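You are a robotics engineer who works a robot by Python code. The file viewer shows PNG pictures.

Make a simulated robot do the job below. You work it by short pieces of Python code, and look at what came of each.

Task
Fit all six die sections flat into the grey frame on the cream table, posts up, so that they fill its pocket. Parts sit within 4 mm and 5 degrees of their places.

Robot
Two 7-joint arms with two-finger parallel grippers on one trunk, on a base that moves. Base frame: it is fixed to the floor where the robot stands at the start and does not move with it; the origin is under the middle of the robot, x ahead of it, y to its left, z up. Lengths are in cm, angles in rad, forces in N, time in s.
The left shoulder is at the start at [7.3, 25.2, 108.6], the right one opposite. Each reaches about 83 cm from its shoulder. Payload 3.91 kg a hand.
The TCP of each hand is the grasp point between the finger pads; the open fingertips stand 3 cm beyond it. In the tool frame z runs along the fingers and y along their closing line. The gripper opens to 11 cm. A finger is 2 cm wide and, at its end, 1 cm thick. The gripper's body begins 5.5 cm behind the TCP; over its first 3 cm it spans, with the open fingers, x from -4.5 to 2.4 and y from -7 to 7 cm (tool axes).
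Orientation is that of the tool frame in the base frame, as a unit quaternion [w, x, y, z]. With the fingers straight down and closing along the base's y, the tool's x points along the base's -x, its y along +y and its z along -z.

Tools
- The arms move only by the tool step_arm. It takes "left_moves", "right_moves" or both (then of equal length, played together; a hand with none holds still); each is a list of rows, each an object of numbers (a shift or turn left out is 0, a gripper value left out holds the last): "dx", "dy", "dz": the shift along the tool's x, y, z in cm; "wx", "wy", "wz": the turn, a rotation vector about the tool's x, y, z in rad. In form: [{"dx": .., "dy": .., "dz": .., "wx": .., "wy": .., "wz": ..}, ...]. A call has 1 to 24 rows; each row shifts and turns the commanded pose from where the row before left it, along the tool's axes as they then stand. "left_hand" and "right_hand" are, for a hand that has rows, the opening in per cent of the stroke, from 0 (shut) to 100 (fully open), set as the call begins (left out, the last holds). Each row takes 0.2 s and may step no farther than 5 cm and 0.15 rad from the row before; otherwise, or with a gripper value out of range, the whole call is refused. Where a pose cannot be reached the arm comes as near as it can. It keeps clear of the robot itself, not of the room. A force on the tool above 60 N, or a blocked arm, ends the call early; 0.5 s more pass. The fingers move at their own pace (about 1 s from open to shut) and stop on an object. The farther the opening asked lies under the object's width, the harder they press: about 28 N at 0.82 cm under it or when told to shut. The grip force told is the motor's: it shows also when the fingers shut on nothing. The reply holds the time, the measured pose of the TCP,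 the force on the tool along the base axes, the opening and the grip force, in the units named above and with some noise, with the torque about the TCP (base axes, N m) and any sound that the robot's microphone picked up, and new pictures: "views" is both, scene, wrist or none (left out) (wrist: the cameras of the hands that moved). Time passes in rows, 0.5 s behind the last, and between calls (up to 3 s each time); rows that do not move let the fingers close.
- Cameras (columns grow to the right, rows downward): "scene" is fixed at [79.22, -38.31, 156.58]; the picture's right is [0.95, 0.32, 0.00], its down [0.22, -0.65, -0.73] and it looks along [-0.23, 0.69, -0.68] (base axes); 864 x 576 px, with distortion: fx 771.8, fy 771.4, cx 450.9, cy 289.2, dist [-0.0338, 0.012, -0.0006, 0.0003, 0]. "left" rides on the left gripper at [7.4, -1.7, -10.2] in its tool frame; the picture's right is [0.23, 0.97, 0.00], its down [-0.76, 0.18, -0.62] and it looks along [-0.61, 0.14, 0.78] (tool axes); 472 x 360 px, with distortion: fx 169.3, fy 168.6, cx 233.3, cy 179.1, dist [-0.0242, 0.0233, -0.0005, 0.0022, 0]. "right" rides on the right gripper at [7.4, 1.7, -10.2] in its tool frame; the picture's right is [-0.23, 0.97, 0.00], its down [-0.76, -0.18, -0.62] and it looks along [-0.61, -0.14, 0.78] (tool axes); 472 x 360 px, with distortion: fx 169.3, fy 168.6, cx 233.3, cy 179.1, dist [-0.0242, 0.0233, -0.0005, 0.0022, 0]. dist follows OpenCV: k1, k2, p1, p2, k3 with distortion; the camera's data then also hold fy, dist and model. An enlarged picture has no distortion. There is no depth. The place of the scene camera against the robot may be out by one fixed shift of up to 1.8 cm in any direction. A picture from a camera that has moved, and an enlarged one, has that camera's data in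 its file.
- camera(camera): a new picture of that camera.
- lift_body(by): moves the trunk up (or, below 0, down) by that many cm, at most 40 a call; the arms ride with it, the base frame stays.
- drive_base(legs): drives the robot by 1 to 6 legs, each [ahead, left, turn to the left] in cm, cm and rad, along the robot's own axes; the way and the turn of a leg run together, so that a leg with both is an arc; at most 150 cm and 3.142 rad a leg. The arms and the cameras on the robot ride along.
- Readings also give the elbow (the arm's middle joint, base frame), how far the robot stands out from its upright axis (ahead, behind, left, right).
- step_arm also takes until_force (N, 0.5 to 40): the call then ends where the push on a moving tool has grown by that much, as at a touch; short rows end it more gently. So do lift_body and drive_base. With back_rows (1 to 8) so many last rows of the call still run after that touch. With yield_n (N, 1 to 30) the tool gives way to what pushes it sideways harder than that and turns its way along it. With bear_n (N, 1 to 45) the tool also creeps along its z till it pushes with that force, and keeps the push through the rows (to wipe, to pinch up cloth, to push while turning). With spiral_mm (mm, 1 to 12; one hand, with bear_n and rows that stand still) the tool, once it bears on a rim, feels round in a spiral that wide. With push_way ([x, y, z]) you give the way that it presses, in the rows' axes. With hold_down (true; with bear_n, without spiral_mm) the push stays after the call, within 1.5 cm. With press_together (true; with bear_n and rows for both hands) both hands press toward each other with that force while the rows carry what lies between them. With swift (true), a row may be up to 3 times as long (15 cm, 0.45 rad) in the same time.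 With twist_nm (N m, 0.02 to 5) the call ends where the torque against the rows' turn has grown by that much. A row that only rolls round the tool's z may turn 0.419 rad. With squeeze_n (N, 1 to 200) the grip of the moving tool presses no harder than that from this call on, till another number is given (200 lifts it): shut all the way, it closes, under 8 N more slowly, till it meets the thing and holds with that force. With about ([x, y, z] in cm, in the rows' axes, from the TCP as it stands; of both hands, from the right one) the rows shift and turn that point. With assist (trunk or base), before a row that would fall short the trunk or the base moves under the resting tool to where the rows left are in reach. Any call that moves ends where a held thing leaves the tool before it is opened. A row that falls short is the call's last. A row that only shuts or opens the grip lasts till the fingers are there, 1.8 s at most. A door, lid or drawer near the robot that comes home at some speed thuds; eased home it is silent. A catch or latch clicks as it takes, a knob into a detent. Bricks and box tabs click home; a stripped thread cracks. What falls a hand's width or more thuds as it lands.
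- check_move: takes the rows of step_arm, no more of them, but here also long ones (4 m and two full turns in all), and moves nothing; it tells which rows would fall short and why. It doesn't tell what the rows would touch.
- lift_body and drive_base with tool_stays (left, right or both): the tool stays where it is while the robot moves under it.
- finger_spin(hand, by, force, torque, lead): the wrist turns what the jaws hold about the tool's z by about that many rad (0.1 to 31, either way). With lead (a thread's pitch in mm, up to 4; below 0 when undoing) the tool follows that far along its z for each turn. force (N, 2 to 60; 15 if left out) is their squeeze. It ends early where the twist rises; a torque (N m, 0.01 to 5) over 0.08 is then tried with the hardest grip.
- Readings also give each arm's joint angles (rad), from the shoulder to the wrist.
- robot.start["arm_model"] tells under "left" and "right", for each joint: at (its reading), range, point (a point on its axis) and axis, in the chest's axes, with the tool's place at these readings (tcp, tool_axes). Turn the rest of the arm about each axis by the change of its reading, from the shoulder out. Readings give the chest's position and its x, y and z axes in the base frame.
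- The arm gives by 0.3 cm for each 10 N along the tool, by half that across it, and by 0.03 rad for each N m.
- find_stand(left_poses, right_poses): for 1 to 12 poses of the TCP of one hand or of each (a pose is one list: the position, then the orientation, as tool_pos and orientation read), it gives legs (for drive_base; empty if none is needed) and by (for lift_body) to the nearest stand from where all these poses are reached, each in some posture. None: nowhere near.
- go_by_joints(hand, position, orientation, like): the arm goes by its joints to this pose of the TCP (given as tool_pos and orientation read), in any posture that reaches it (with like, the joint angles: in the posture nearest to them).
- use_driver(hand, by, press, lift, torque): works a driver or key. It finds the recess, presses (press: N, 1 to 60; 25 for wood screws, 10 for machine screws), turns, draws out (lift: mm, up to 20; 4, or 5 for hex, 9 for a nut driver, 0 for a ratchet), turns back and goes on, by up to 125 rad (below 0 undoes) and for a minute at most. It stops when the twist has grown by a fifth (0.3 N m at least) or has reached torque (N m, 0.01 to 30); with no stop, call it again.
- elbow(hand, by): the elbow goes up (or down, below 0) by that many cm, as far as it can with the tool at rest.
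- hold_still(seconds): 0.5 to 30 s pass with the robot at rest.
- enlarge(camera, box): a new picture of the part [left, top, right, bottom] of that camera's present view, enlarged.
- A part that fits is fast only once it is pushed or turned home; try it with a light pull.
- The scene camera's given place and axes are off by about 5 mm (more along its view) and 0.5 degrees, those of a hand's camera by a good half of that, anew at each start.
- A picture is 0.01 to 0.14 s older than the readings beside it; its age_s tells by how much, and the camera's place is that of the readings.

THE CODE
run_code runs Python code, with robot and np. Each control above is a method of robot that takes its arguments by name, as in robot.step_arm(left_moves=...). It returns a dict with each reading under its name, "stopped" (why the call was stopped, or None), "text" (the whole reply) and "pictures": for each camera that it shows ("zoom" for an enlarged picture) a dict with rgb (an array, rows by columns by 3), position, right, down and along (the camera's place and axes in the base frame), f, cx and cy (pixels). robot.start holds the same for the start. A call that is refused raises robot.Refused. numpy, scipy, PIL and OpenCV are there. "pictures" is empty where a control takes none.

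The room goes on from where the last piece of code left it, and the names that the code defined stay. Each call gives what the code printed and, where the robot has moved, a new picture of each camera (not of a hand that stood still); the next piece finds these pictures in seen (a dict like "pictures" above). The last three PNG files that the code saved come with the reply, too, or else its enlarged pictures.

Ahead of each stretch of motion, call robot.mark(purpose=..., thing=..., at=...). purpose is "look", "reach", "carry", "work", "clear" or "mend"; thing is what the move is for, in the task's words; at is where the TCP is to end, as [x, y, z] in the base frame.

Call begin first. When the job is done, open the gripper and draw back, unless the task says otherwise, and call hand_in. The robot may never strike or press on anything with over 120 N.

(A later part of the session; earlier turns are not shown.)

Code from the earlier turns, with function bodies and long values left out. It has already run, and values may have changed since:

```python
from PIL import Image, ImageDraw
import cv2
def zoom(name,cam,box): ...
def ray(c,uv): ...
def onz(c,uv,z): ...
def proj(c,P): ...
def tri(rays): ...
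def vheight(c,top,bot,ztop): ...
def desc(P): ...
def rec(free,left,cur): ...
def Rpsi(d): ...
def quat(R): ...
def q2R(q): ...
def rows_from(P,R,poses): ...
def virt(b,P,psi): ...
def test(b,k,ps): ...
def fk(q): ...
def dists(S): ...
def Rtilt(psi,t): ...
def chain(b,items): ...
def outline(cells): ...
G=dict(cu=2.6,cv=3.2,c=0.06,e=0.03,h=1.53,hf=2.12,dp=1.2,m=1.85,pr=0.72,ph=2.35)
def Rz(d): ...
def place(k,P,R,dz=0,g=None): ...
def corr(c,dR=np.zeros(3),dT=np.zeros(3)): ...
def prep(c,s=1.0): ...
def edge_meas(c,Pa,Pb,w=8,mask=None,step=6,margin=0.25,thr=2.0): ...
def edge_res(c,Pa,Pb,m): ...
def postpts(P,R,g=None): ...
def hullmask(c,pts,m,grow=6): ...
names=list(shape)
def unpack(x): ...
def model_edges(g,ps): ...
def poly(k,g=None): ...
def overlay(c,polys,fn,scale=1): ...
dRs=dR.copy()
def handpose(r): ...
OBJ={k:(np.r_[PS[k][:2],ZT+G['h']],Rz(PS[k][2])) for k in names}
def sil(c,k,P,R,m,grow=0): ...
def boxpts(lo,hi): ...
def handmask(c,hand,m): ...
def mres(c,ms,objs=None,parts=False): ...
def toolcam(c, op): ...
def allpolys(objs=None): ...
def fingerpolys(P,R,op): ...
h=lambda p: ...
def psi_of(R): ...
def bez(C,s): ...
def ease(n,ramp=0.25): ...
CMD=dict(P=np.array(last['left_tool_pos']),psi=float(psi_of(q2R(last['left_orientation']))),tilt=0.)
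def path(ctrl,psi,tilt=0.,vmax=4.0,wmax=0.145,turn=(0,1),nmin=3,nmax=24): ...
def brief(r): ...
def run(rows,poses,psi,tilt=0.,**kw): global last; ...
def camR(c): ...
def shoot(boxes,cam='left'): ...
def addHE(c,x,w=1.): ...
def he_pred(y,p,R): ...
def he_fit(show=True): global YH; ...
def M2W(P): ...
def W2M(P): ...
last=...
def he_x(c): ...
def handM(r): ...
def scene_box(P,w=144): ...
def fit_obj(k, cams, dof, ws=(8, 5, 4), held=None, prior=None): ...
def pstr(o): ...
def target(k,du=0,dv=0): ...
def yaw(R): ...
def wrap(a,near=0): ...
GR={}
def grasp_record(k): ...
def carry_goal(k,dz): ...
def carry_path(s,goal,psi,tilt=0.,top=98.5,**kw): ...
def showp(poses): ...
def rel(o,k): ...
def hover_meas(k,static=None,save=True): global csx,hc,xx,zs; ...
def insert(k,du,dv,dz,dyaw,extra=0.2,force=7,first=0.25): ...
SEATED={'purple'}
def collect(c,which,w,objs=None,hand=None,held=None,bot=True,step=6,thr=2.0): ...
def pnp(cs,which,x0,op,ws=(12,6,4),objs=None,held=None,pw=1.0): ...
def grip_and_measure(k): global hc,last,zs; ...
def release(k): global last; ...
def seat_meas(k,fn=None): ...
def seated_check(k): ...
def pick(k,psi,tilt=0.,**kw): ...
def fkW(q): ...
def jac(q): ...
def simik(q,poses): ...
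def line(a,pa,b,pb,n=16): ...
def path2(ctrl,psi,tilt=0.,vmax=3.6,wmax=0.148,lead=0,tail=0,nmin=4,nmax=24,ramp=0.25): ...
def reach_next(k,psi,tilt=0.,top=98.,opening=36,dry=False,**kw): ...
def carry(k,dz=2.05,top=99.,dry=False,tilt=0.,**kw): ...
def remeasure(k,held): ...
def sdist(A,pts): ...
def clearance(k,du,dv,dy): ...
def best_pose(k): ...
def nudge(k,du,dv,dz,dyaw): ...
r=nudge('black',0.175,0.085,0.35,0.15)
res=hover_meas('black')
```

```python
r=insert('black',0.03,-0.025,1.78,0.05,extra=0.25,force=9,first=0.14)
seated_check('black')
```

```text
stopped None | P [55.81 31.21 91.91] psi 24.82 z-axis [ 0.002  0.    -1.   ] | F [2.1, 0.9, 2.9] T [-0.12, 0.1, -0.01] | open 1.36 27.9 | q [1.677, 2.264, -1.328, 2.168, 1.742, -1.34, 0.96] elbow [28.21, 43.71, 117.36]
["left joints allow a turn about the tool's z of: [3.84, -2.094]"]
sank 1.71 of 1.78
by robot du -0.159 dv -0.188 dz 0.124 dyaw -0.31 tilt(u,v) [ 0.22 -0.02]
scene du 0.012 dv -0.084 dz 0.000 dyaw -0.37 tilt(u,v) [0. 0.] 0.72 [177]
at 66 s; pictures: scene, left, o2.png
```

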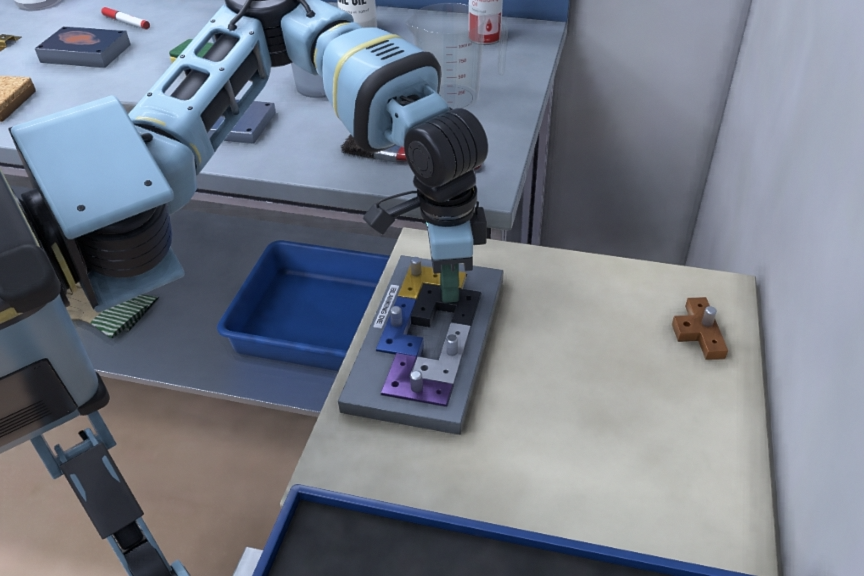

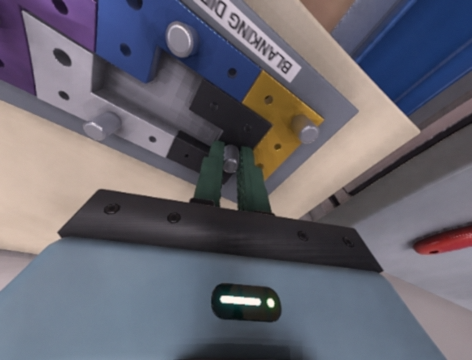

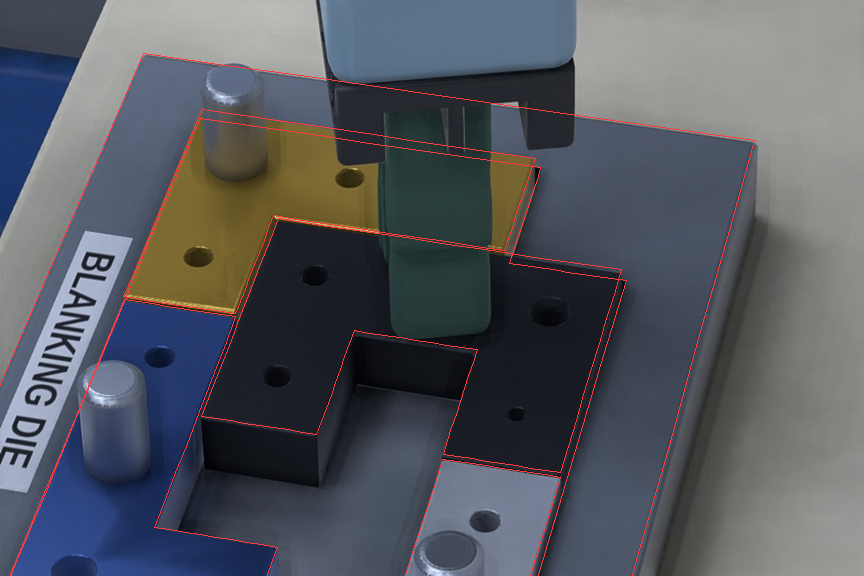

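```python
s=CMD['P'];robot.mark(purpose='work',thing='black die section',at=[float(s[0]),float(s[1]+0.2),float(s[2]+0.2)])
r=nudge('black',0.0,-0.19,-0.1,-0.3)
seated_check('black')
TOFF=0.2*np.array([np.cos(np.radians(21)),np.sin(np.radians(21)),0])
reach_next('brown',21,13,dry=True,lead=3,tail=4,vmax=3.8,top=99)
```

```text
stopped None | P [55.84 31.41 91.88] psi 24.96 z-axis [ 0.002  0.    -1.   ] | F [1.4, -2.7, 0.6] T [-0.01, 0.08, 0.06] | open 1.36 28.0 | q [1.677, 2.267, -1.33, 2.166, 1.744, -1.339, 0.955] elbow [28.24, 43.62, 117.32]
["left joints allow a turn about the tool's z of: [3.84, -2.094]"]
by robot du -0.110 dv 0.008 dz 0.094 dyaw -0.17 tilt(u,v) [ 0.22 -0.02]
scene du -0.026 dv 0.020 dz 0.000 dyaw -0.28 tilt(u,v) [0. 0.] 0.28 [149]
[[55.7, 31.5, 92.2, 25.3], [55.8, 31.5, 93.7, 25.3], [56.6, 31.7, 95.9, 25.3], [59.4, 32.2, 97.4, 25.0], [63.0, 32.8, 98.2, 24.5], [66.6, 33.5, 98.6, 23.9], [70.3, 34.1, 98.9, 23.4], [74.0, 34.8, 98.9, 22.9], [77.6, 35.5, 98.8, 22.4], [81.3, 36.1, 98.4, 21.8], [84.6, 36.7, 97.7, 21.3], [87.0, 37.1, 96.1, 21.0], [87.6, 37.3, 94.0, 21.0], [87.7, 37.3, 92.4, 21.0], [87.7, 37.3, 91.4, 21.0], [87.7, 37.3, 91.0, 21.0]]
every row is in reach
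at 66 s; pictures: scene, o2.png
```

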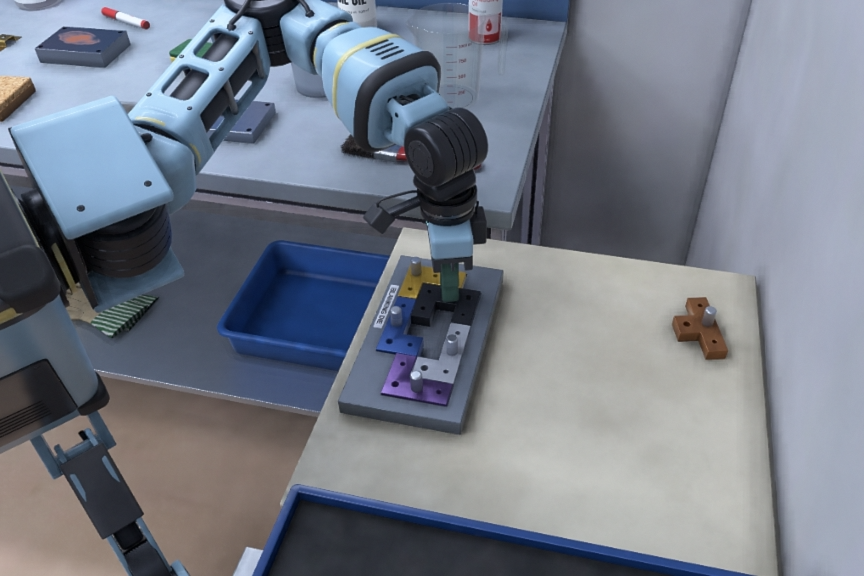

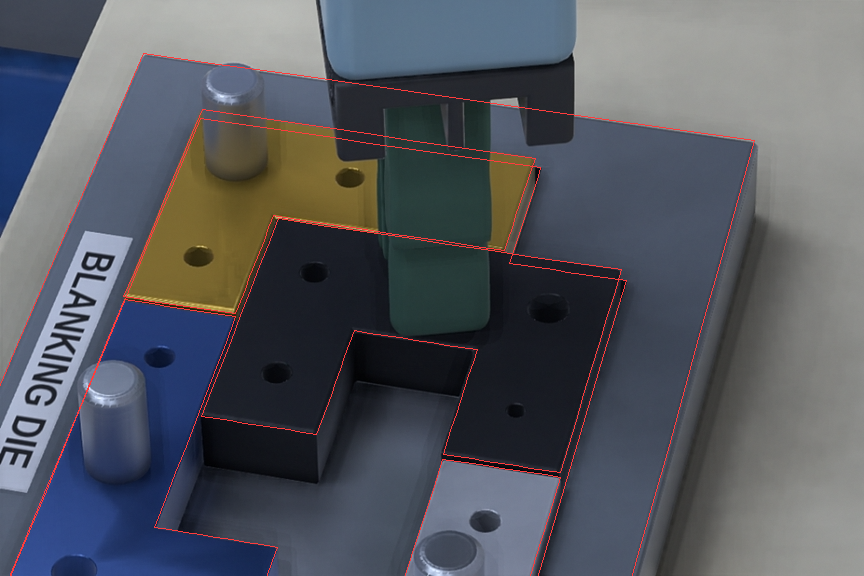

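```python
pick('brown',21,13,lead=3,tail=4,vmax=3.6,top=99)
for k in ('black','yellow','blue','silver'): seat_meas(k,'o3.png' if k=='black' else None)
```

```text
[[55.7, 31.5, 92.1, 25.3], [55.8, 31.5, 93.4, 25.3], [56.3, 31.6, 95.5, 25.3], [58.6, 32.0, 97.2, 25.0], [61.9, 32.6, 98.0, 24.6], [65.4, 33.2, 98.5, 24.1], [68.8, 33.9, 98.8, 23.6], [72.2, 34.5, 98.9, 23.1], [75.7, 35.1, 98.9, 22.7], [79.1, 35.7, 98.7, 22.2], [82.6, 36.3, 98.2, 21.7], [85.5, 36.9, 97.3, 21.3], [87.3, 37.2, 95.6, 21.0], [87.6, 37.3, 93.7, 21.0], [87.7, 37.3, 92.2, 21.0], [87.7, 37.3, 91.3, 21.0], [87.7, 37.3, 91.0, 21.0]]
every row is in reach
stopped None | P [87.69 37.13 91.05] psi 20.88 z-axis [ 0.211  0.081 -0.974] | F [-0.7, -0.1, -0.4] T [-0.04, 0.01, -0.04] | open 3.96 0.1 | q [1.59, 1.274, -0.609, 0.714, 1.051, -1.534, 0.295] elbow [53.73, 31.01, 105.2]
["left joints allow a turn about the tool's z of: [3.316, -2.793]"]
post in tool [0.292 0.136 3.501]
stopped None | P [87.69 37.15 91.05] psi 20.90 z-axis [ 0.211  0.083 -0.974] | F [0.5, 0.5, 1.0] T [0.01, 0.02, 0.02] | open 1.33 28.0 | q [1.59, 1.274, -0.609, 0.714, 1.051, -1.534, 0.295] elbow [53.73, 31.01, 105.2]
["left joints allow a turn about the tool's z of: [3.316, -2.793]"]
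before [87.191 36.534 87.013] yaw 21.02 up [0. 0.]
scene  [87.264 36.492 87.013] yaw 20.76 up [0. 0.] 0.37 [189]
pnp [ 0.268 -0.159  0.021] [-1.081 -0.821 -0.415] 0.37 261 pred [0.071 0.131 0.083] [-1.112 -0.793 -0.496]
hand   [87.267 36.493 87.013] yaw 20.74 up [0. 0.] 0.43 [133]
in hand [0.26  0.047 3.531]
black du -0.065 dv 0.032 dz 0.000 dyaw -0.30 tilt(u,v) [0. 0.] 0.21 [173]
yellow du -0.039 dv -0.014 dz 0.000 dyaw -0.14 tilt(u,v) [0. 0.] 0.23 [151]
blue du 0.008 dv -0.017 dz 0.000 dyaw 0.19 tilt(u,v) [0. 0.] 0.18 [161]
silver du 0.042 dv -0.027 dz 0.000 dyaw 0.23 tilt(u,v) [0. 0.] 0.3 [176]
at 72 s; pictures: scene, left, o1.png, o2.png, o3.png
```

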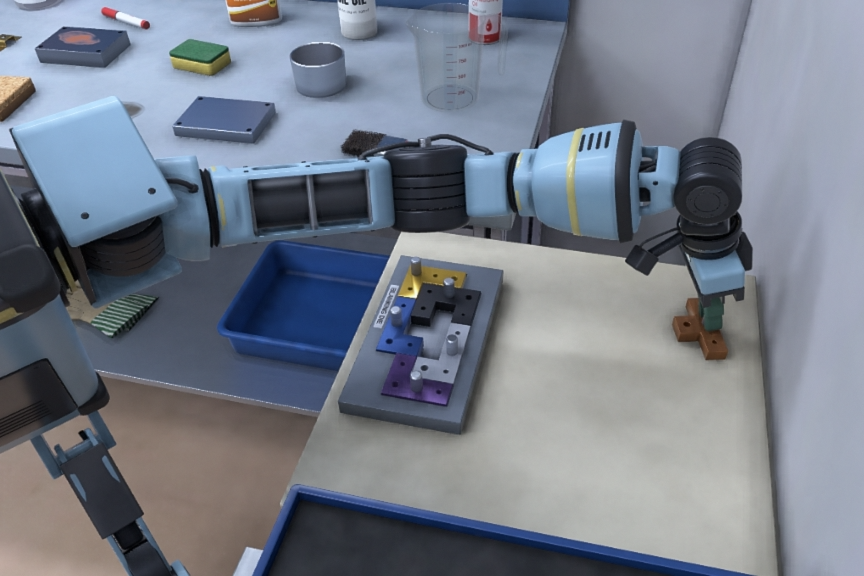

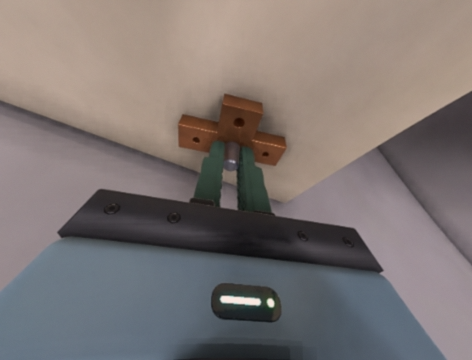

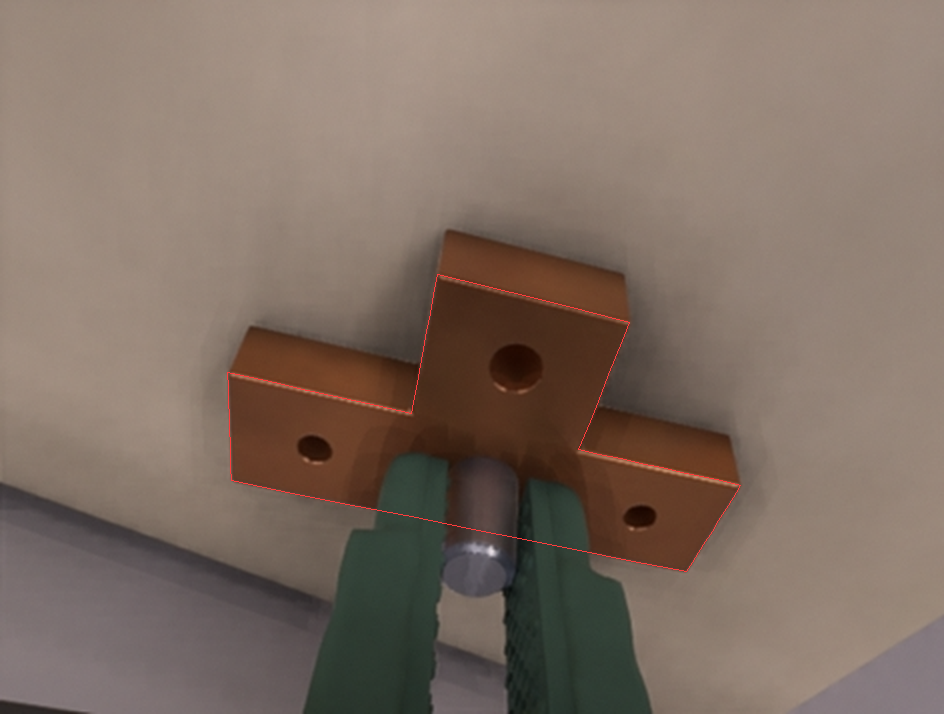

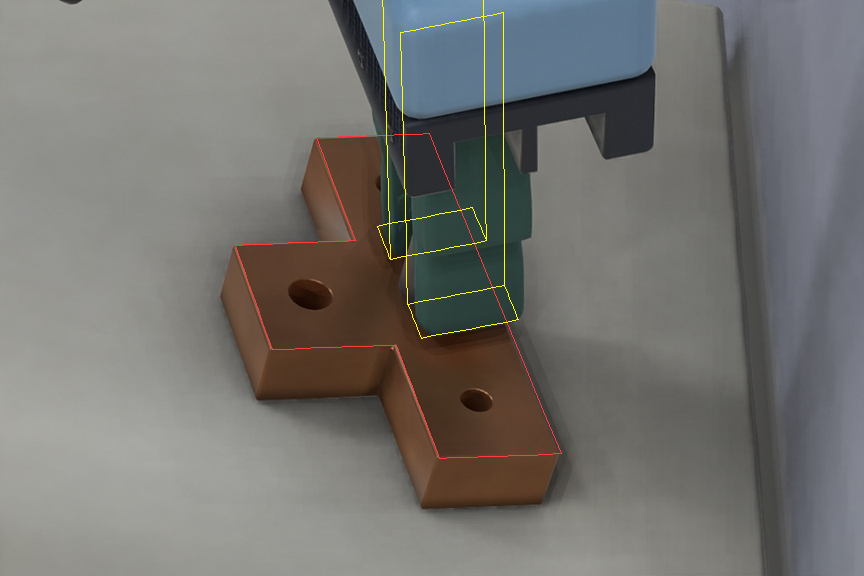

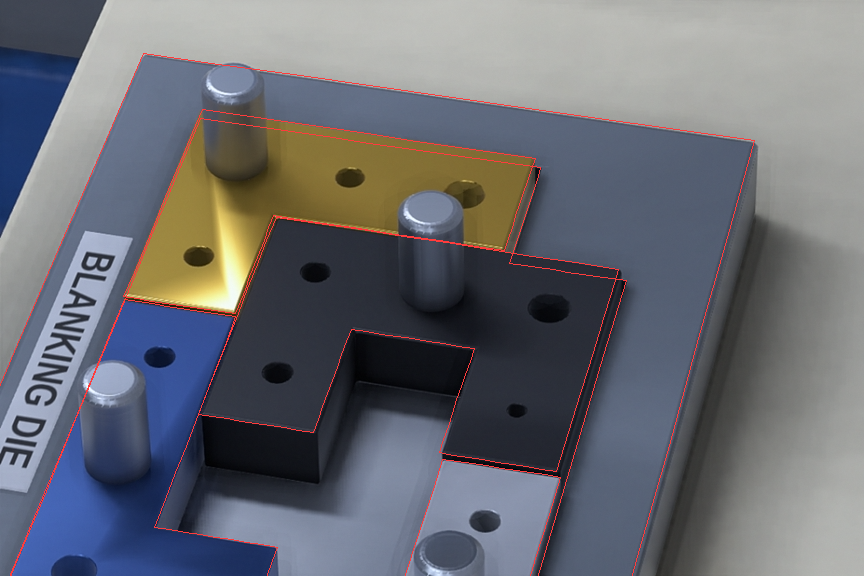

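```python
zg=corr(shoot([[365,280,509,376]],'scene')[0],dRs);prep(zg)
Pf,Rf=OBJ['pocket'];Pb,Rb=target('brown');hole=place('brown',Pb,Rb)
for k in ('black','blue','silver'):
    P,R=target(k)
    for dz in (0,-G['h']):
        A=place(k,P,R,dz)
        for i in range(len(A)):
            a,b=A[i],A[(i+1)%len(A)];n=np.cross(b-a,[0,0,1]);n/=np.linalg.norm(n)
            ts=np.linspace(0,1,41);pts=a+np.outer(ts,b-a);ins=sdist(hole,pts+0.3*n)<0
            if ins.sum()<5: continue
            a2,b2=pts[ins][0],pts[ins][-1];f=n@(zg['position']-a2)/np.linalg.norm(zg['position']-a2)
            if dz<0 and f<0.1: continue
            mask=np.zeros(zg['rgb'].shape[:2],np.uint8)
            for o in SEATED: hullmask(zg,postpts(*OBJ[o]),mask,3)
            m=edge_meas(zg,a2,b2,6,mask,step=4,thr=1.0)
            if len(m)<3: continue
            Q=np.array([onz(zg,p,a[2]) for p in m]);off=(Q-a)@n
            print(k,'top' if dz==0 else 'bot','normal(u,v)',(Rf.T@n)[:2].round(0),'at',(Rf.T@((a2+b2)/2-Pb))[:2].round(1),'f %.2f'%f,'into gap by %.3f +- %.3f'%(np.median(off),off.std()),len(m))
Image.fromarray(zg['rgb'][60:520,200:660]).resize((920,920),Image.LANCZOS).save('t.png')
```

```text
black top normal(u,v) [-0. -1.] at [-2.6  1.7] f 0.68 into gap by -0.050 +- 0.004 29
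black top normal(u,v) [ 1. -0.] at [-1.4  3.2] f 0.20 into gap by -0.080 +- 0.003 26
black top normal(u,v) [-0. -1.] at [-0.   4.9] f 0.70 into gap by 0.028 +- 0.003 28
black top normal(u,v) [-1.  0.] at [1.4 3.2] f -0.17 into gap by 0.044 +- 0.006 26
black bot normal(u,v) [-0. -1.] at [-2.6  1.7] f 0.67 into gap by -0.060 +- 0.003 28
black bot normal(u,v) [ 1. -0.] at [-1.4  3.2] f 0.20 into gap by -0.082 +- 0.015 25
black bot normal(u,v) [-0. -1.] at [-0.   4.9] f 0.69 into gap by -0.064 +- 0.003 27
blue top normal(u,v) [1. 0.] at [-1.4 -3.2] f 0.21 into gap by 0.023 +- 0.016 28
blue top normal(u,v) [0. 1.] at [-2.6 -1.7] f -0.66 into gap by -0.020 +- 0.005 29
blue top normal(u,v) [1. 0.] at [-4.  0.] f 0.23 into gap by 0.030 +- 0.016 27
blue bot normal(u,v) [1. 0.] at [-1.4 -3.2] f 0.20 into gap by -0.023 +- 0.038 29
blue bot normal(u,v) [1. 0.] at [-4.  0.] f 0.23 into gap by 0.001 +- 0.002 17
silver top normal(u,v) [-1.  0.] at [ 1.4 -1.6] f -0.17 into gap by -0.027 +- 0.007 45
silver top normal(u,v) [-0.  1.] at [-0.  -4.9] f -0.65 into gap by -0.039 +- 0.002 30
at 72 s; pictures: t.png
```

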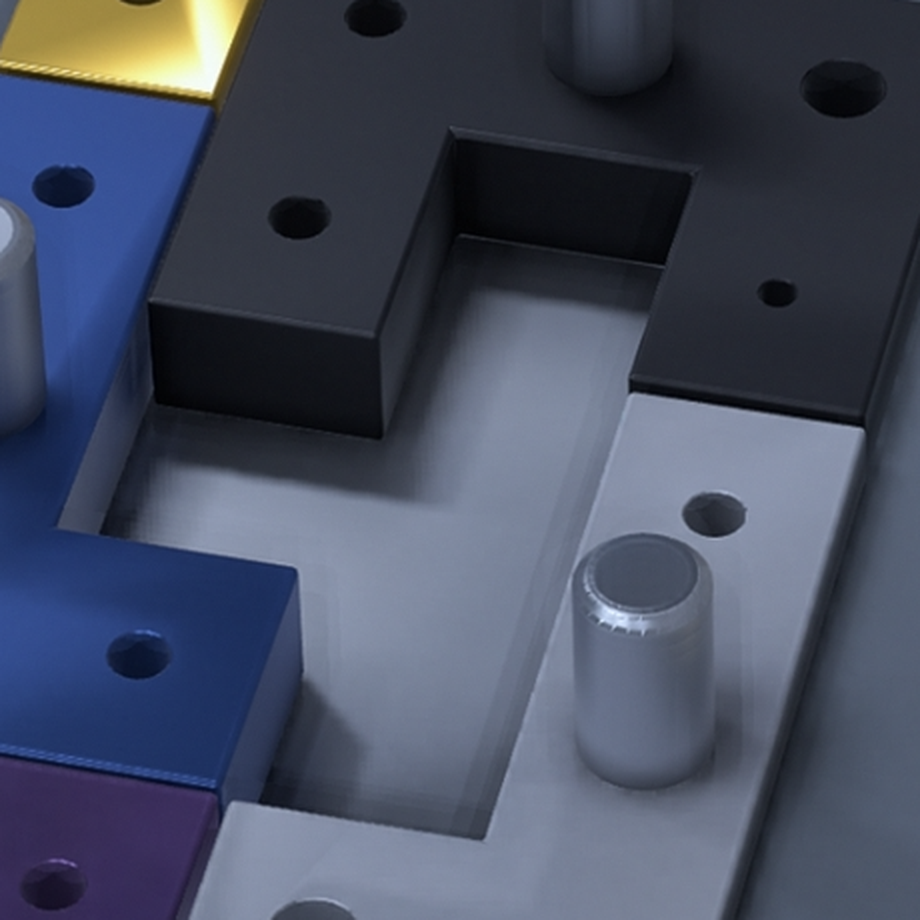

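```python
bp=best_pose('brown')
_target=target
BOFF={'brown':(-0.015,0.01,0.45)}
def target(k,du=0,dv=0):
    o=BOFF.get(k,(0,0,0));P,R=_target(k,du+o[0],dv+o[1]);return P,Rz(o[2])@R
r=carry('brown',dz=2.15,tilt=13,lead=3,tail=4,vmax=3.2,top=99.8)
if r is not None: res=hover_meas('brown')
```

```text
best clearance 0.058 pose [-0.031  0.015  0.288]
[[87.7, 37.3, 91.3, 21.0], [87.7, 37.3, 92.3, 21.0], [87.6, 37.2, 93.9, 21.0], [86.8, 36.9, 95.9, 20.3], [84.7, 36.1, 97.6, 19.1], [82.0, 35.1, 98.5, 17.9], [79.2, 34.0, 99.1, 16.6], [76.4, 32.9, 99.4, 15.4], [73.5, 31.8, 99.7, 14.2], [70.7, 30.6, 99.8, 12.9], [67.8, 29.5, 99.9, 11.7], [65.0, 28.4, 99.9, 10.5], [62.1, 27.3, 99.7, 9.2], [59.6, 26.3, 99.4, 8.0], [57.6, 25.5, 98.8, 6.8], [56.2, 25.0, 97.6, 6.1], [55.9, 24.9, 96.1, 6.1], [55.9, 24.9, 95.1, 6.1], [55.9, 24.9, 94.4, 6.1], [55.9, 24.9, 94.1, 6.1]]
every row is in reach
post clearance 0.62
stopped None | P [56.06 24.9  94.15] psi 6.02 z-axis [ 0.224  0.026 -0.974] | F [0.4, -0.1, -3.6] T [0.0, -0.01, 0.04] | open 1.33 28.1 | q [1.639, 2.278, -1.183, 2.41, 1.6, -1.225, 0.934] elbow [28.14, 43.44, 118.61]
["left joints allow a turn about the tool's z of: [3.84, -2.094]"]
by robot  du 0.143 dv -0.003 dz 2.178 dyaw 0.04 tilt(u,v) [0.1  0.08]
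pnp [-0.058  0.078 -0.077] [-1.242 -0.638 -0.254] 0.41 931 pred [0.064 0.058 0.076] [-1.189 -0.686 -0.366]
scene3    du -0.015 dv -0.058 dz 2.178 dyaw 0.47 tilt(u,v) [0.1  0.08] 0.56 [153]
hand3     du 0.018 dv -0.057 dz 2.178 dyaw 0.15 tilt(u,v) [0.1  0.08] 0.37 [119]
hand6     du 0.005 dv -0.064 dz 2.204 dyaw 0.41 tilt(u,v) [-0.3  -0.37] 0.31 [118]
both4     du -0.003 dv -0.074 dz 2.199 dyaw 0.35 tilt(u,v) [0.1  0.08] 0.57 [118, 153]
both6     du -0.009 dv -0.070 dz 2.219 dyaw 0.46 tilt(u,v) [-0.35 -0.47] 0.32 [113, 142]
at 76 s; pictures: scene, left, o1.png, o2.png
```

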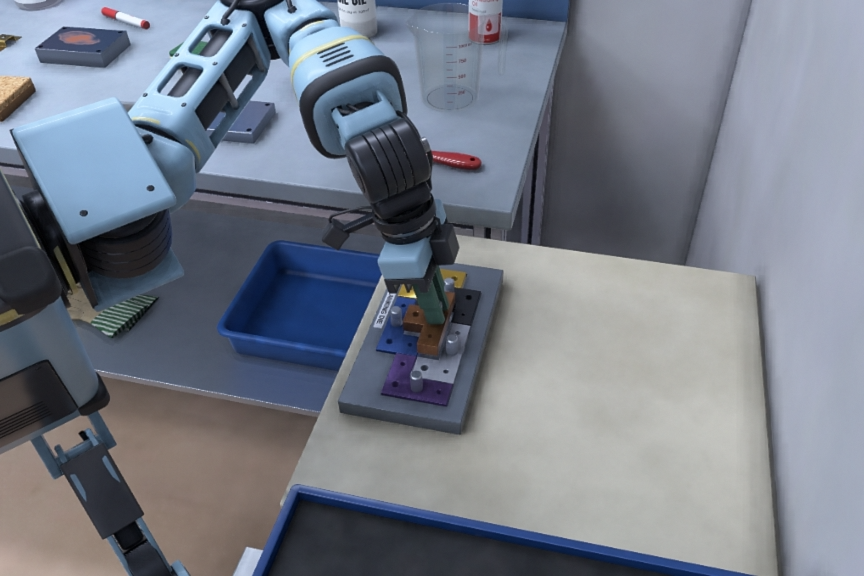

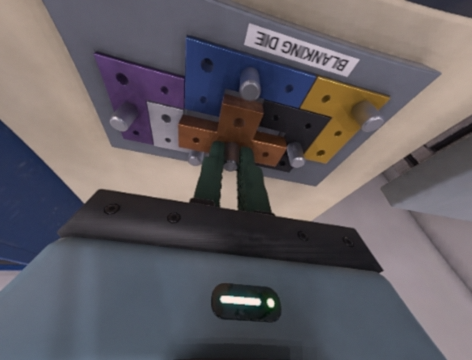

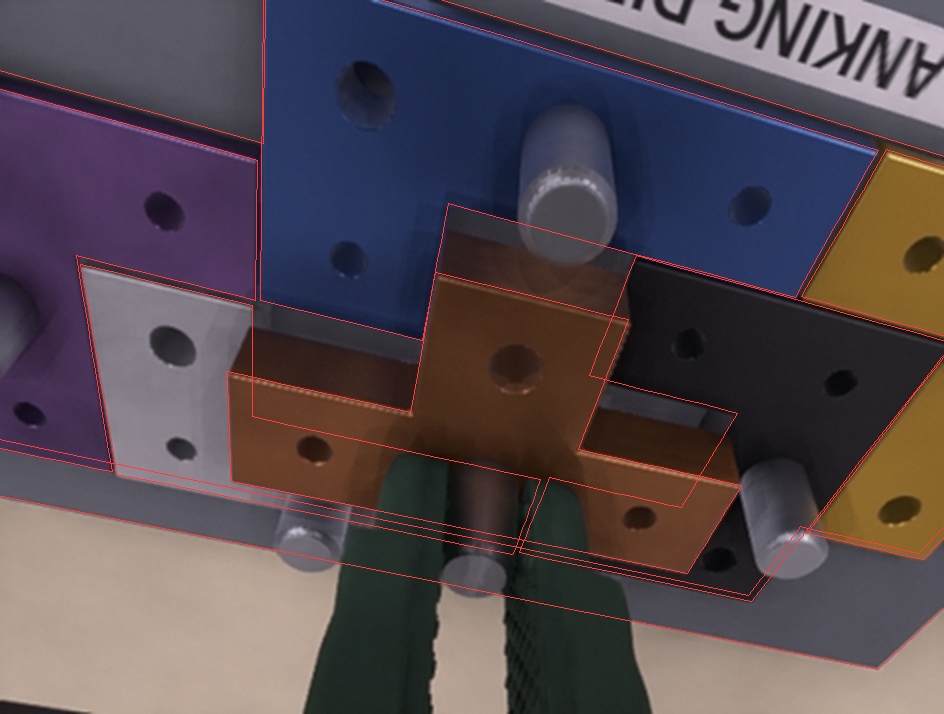

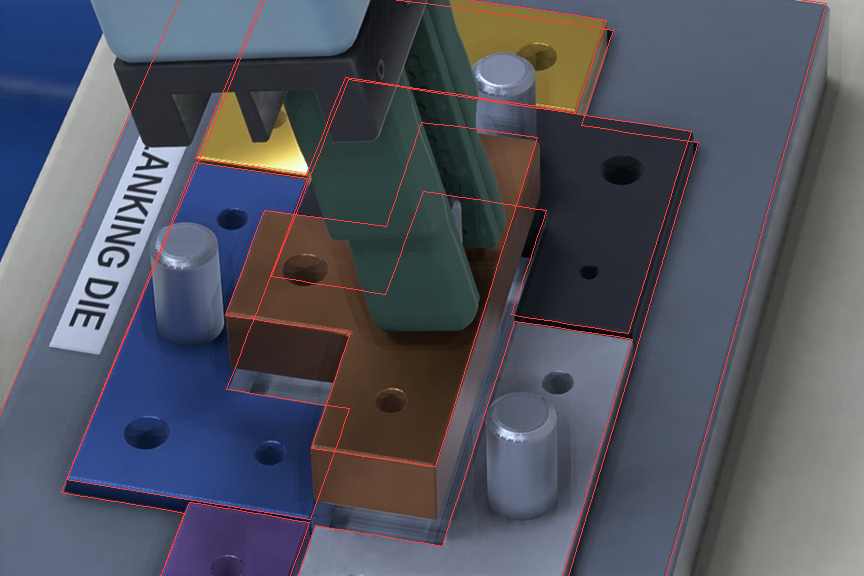

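```python
BOFF['brown']=(-0.022,0.015,0.35)
r=nudge('brown',0.003,-0.075,0.44,0.42)
res=hover_meas('brown')
```

```text
stopped None | P [56.02 24.88 93.67] psi 5.55 z-axis [ 0.224  0.023 -0.974] | F [0.0, -0.1, -3.7] T [0.01, 0.0, -0.04] | open 1.33 28.3 | q [1.637, 2.278, -1.203, 2.412, 1.588, -1.21, 0.925] elbow [28.16, 43.32, 118.42]
["left joints allow a turn about the tool's z of: [3.84, -2.094]"]
by robot  du 0.107 dv -0.033 dz 1.697 dyaw -0.33 tilt(u,v) [0.1  0.14]
pnp [-0.026  0.11  -0.003] [-1.208 -0.612 -0.459] 0.41 934 pred [0.063 0.057 0.076] [-1.188 -0.684 -0.367]
scene3    du -0.023 dv 0.004 dz 1.697 dyaw -0.02 tilt(u,v) [0.1  0.14] 0.56 [151]
hand3     du 0.007 dv 0.027 dz 1.697 dyaw -0.23 tilt(u,v) [0.1  0.14] 0.3 [102]
hand6     du -0.011 dv 0.017 dz 1.724 dyaw 0.09 tilt(u,v) [ 0.15 -0.3 ] 0.24 [101]
both4     du -0.009 dv 0.004 dz 1.704 dyaw 0.01 tilt(u,v) [0.1  0.14] 0.53 [97, 158]
both6     du -0.009 dv 0.008 dz 1.720 dyaw 0.08 tilt(u,v) [-0.03 -0.41] 0.28 [100, 147]
at 77 s; pictures: scene, left, o1.png, o2.png
```

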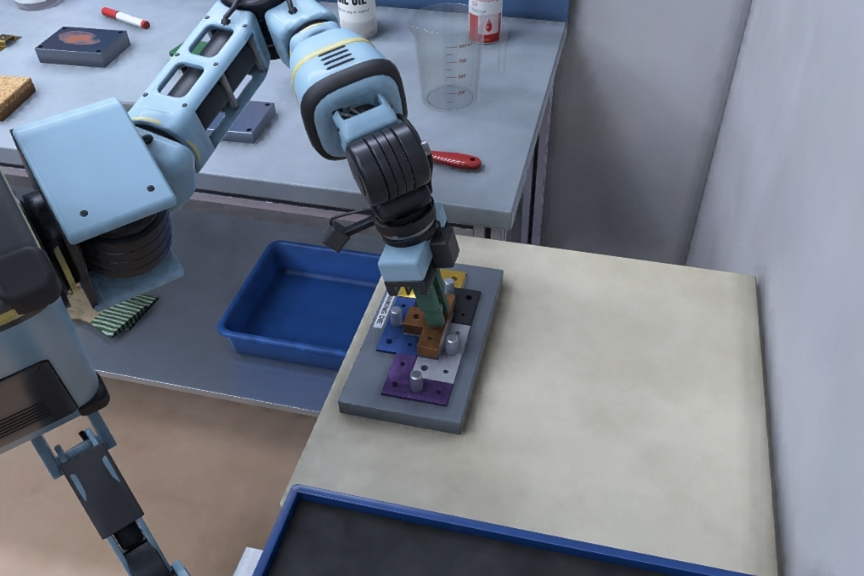

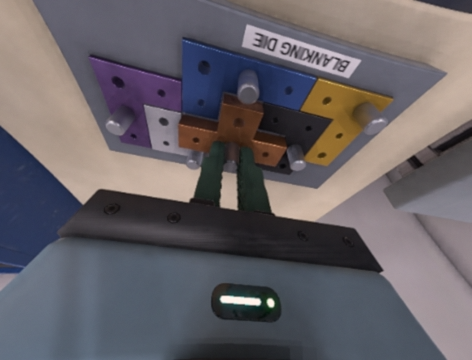

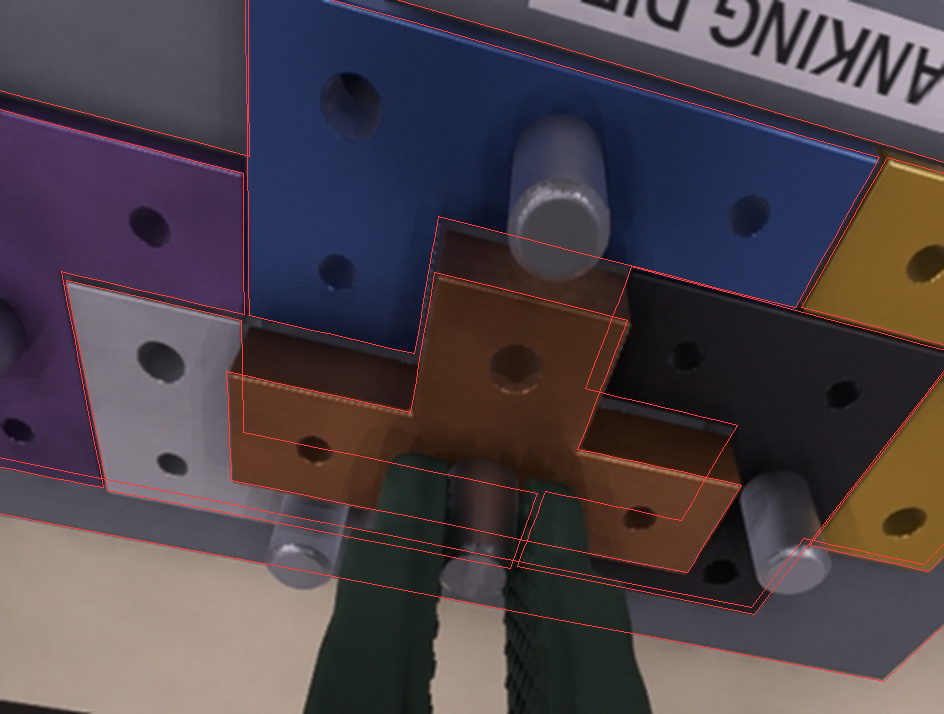

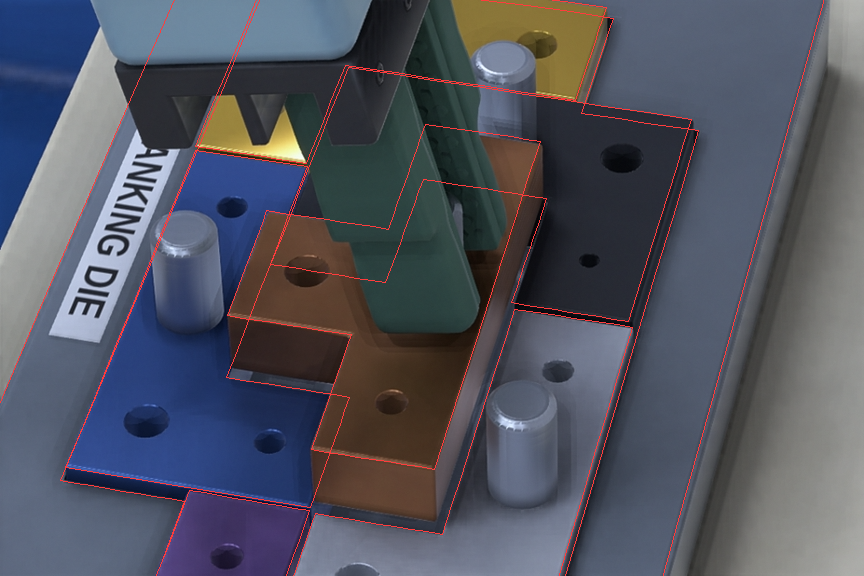

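```python
r=insert('brown',-0.005,0.0,1.71,0.0,extra=0.25,force=9,first=0.2)
seated_check('brown')
```

```text
stopped None | P [56.01 24.99 91.99] psi 5.66 z-axis [ 0.224  0.023 -0.974] | F [2.2, 1.1, 2.3] T [0.02, 0.07, -0.04] | open 1.33 27.6 | q [1.623, 2.269, -1.258, 2.417, 1.532, -1.161, 0.946] elbow [28.45, 43.23, 118.01]
["left joints allow a turn about the tool's z of: [3.84, -1.92]"]
sank 1.68 of 1.71
by robot du 0.102 dv 0.077 dz 0.012 dyaw -0.22 tilt(u,v) [0.1  0.15]
scene du -0.012 dv 0.066 dz 0.000 dyaw -0.28 tilt(u,v) [0. 0.] 0.28 [125]
at 79 s; pictures: scene, left, o2.png
```

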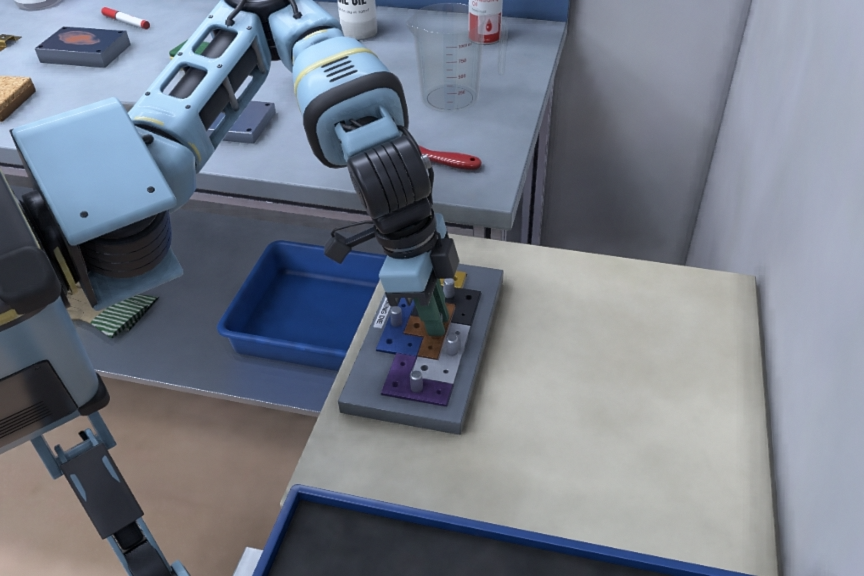

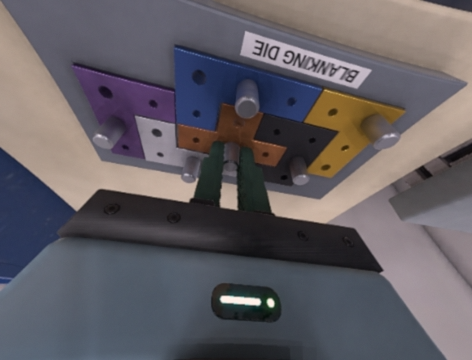

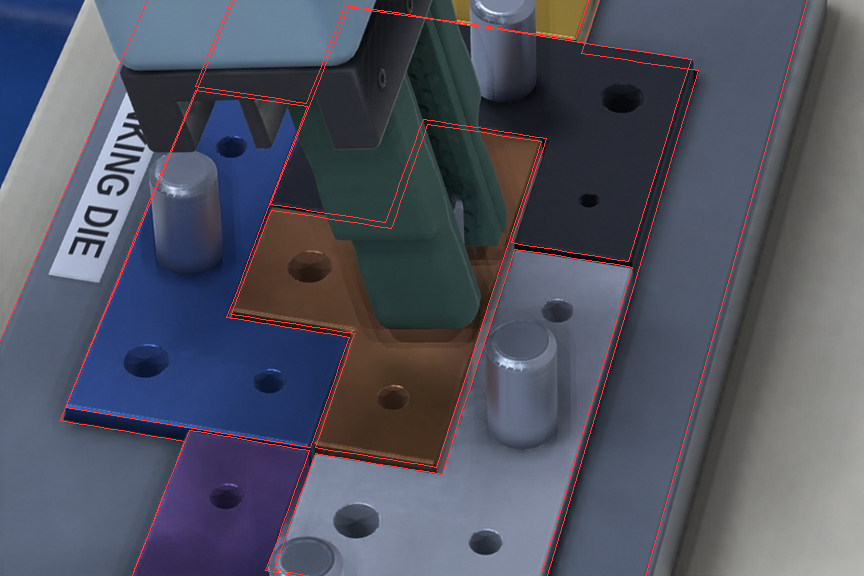

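```python
s=CMD['P'].copy();end=[54.,27.,108.]
robot.mark(purpose='clear',thing='brown die section',at=end)
R=Rtilt(CMD['psi'],13)
poses=[(s+[0,0,z],R) for z in (0.5,1.7,3.5,5.5)]
rows=[{},{}]+rows_from(s,R,poses)
r=run(rows,poses,CMD['psi'],13,left_hand=36)
if not r['stopped']:
    rows,poses=path2([[s[0],s[1],102],end],CMD['psi'],0,vmax=2.6)
    t=robot.check_move(left_moves=rows)['text'];print(t)
    if t=='every row is in reach': r=run(rows,poses,CMD['psi'],0,left_hand=100)
BOFF.clear()
for k in names: seat_meas(k)
zf=shoot([[320,235,560,445]],'scene')[0];Image.fromarray(zf['rgb']).save('final1.png')
zf=shoot([[350,255,530,375]],'scene')[0];Image.fromarray(zf['rgb']).save('final2.png')
zf=shoot([[130,20,340,180]])[0];Image.fromarray(zf['rgb']).resize((944,714),Image.LANCZOS).save('final3.png')
```

```text
stopped None | P [55.94 24.86 97.28] psi 5.55 z-axis [ 0.224  0.023 -0.974] | F [0.4, -0.5, -0.3] T [-0.03, -0.01, -0.02] | open 3.96 0.0 | q [1.627, 2.306, -1.07, 2.389, 1.705, -1.283, 0.885] elbow [27.27, 43.19, 119.15]
["left joints allow a turn about the tool's z of: [3.84, -2.094]"]
every row is in reach
stopped None | P [ 54.    27.   108.01] psi 5.50 z-axis [ 0.    -0.002 -1.   ] | F [-0.2, -0.4, 0.2] T [-0.03, -0.01, 0.01] | open 11.01 0.0 | q [1.562, 2.297, -0.731, 2.122, 2.091, -1.714, 0.719] elbow [27.97, 42.38, 120.98]
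["left joints allow a turn about the tool's z of: [3.84, -2.443]"]
blue du -0.019 dv -0.015 dz 0.000 dyaw 0.19 tilt(u,v) [0. 0.] 0.33 [162]
purple du 0.028 dv 0.049 dz 0.000 dyaw 0.57 tilt(u,v) [0. 0.] 0.88 [177]
silver du 0.045 dv -0.025 dz 0.000 dyaw 0.16 tilt(u,v) [0. 0.] 0.27 [175]
brown du -0.070 dv 0.089 dz 0.000 dyaw 0.08 tilt(u,v) [0. 0.] 0.21 [184]
yellow du -0.041 dv -0.017 dz 0.000 dyaw -0.12 tilt(u,v) [0. 0.] 0.16 [151]
black du -0.073 dv 0.000 dz 0.000 dyaw 0.30 tilt(u,v) [0. 0.] 0.54 [148]
at 83 s; pictures: scene, left, final1.png, final2.png, final3.png
```

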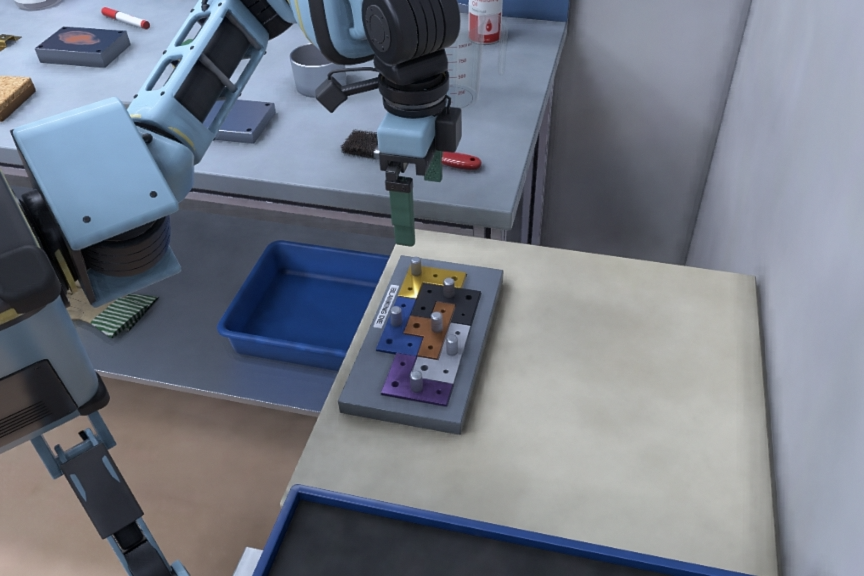

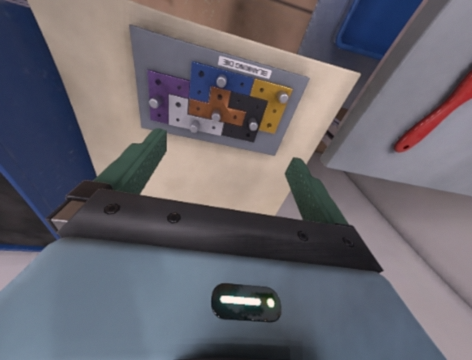

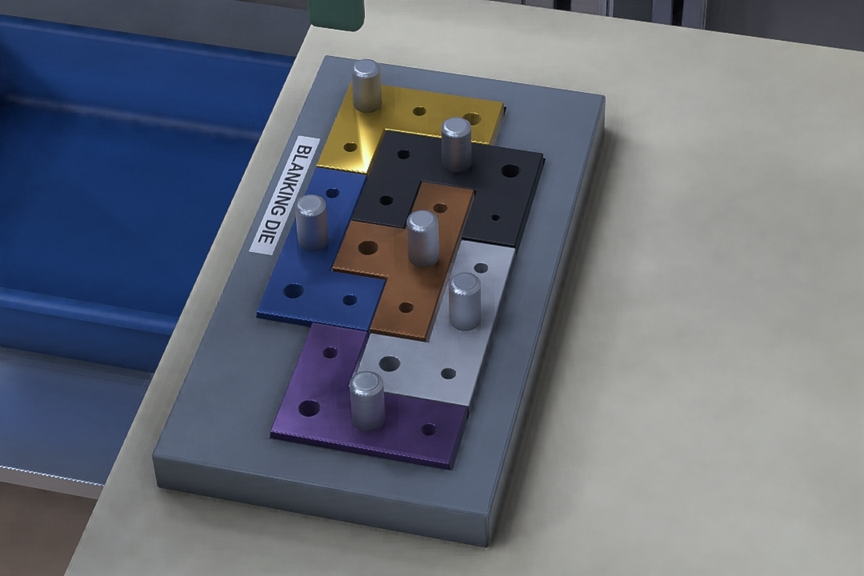

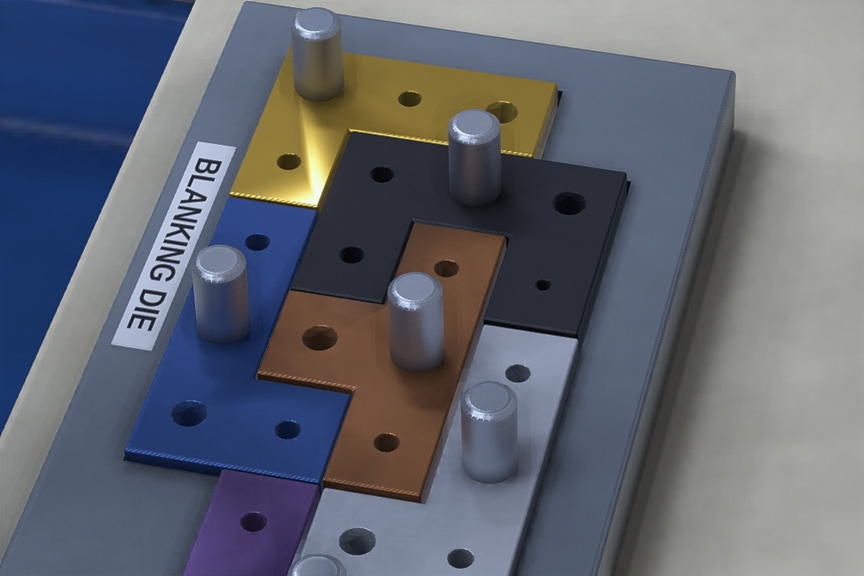

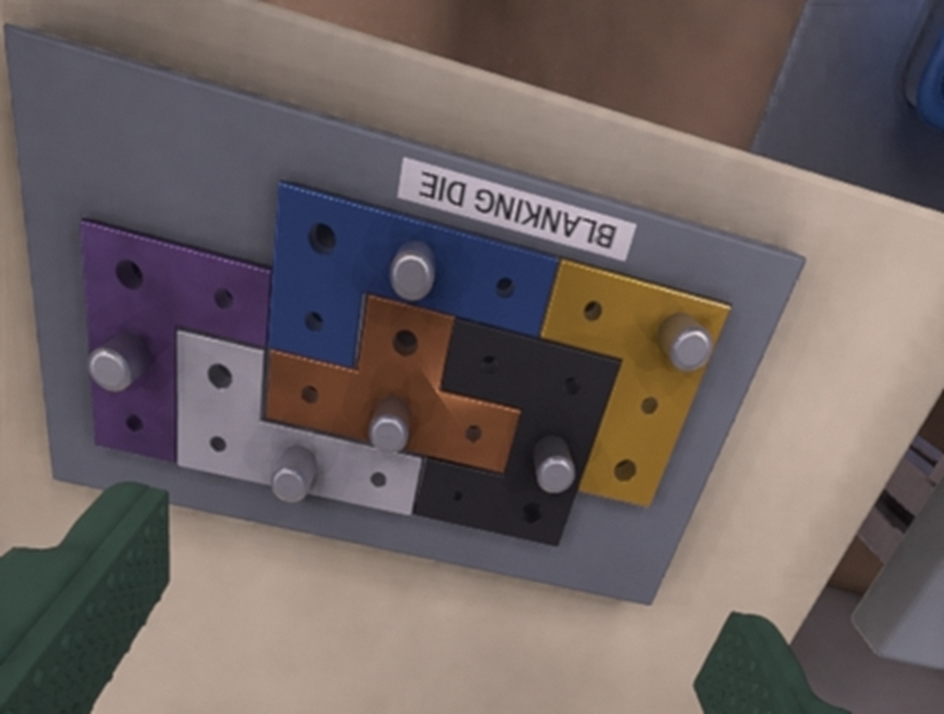

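Request:
hand_in()

```text
Handed in.
```

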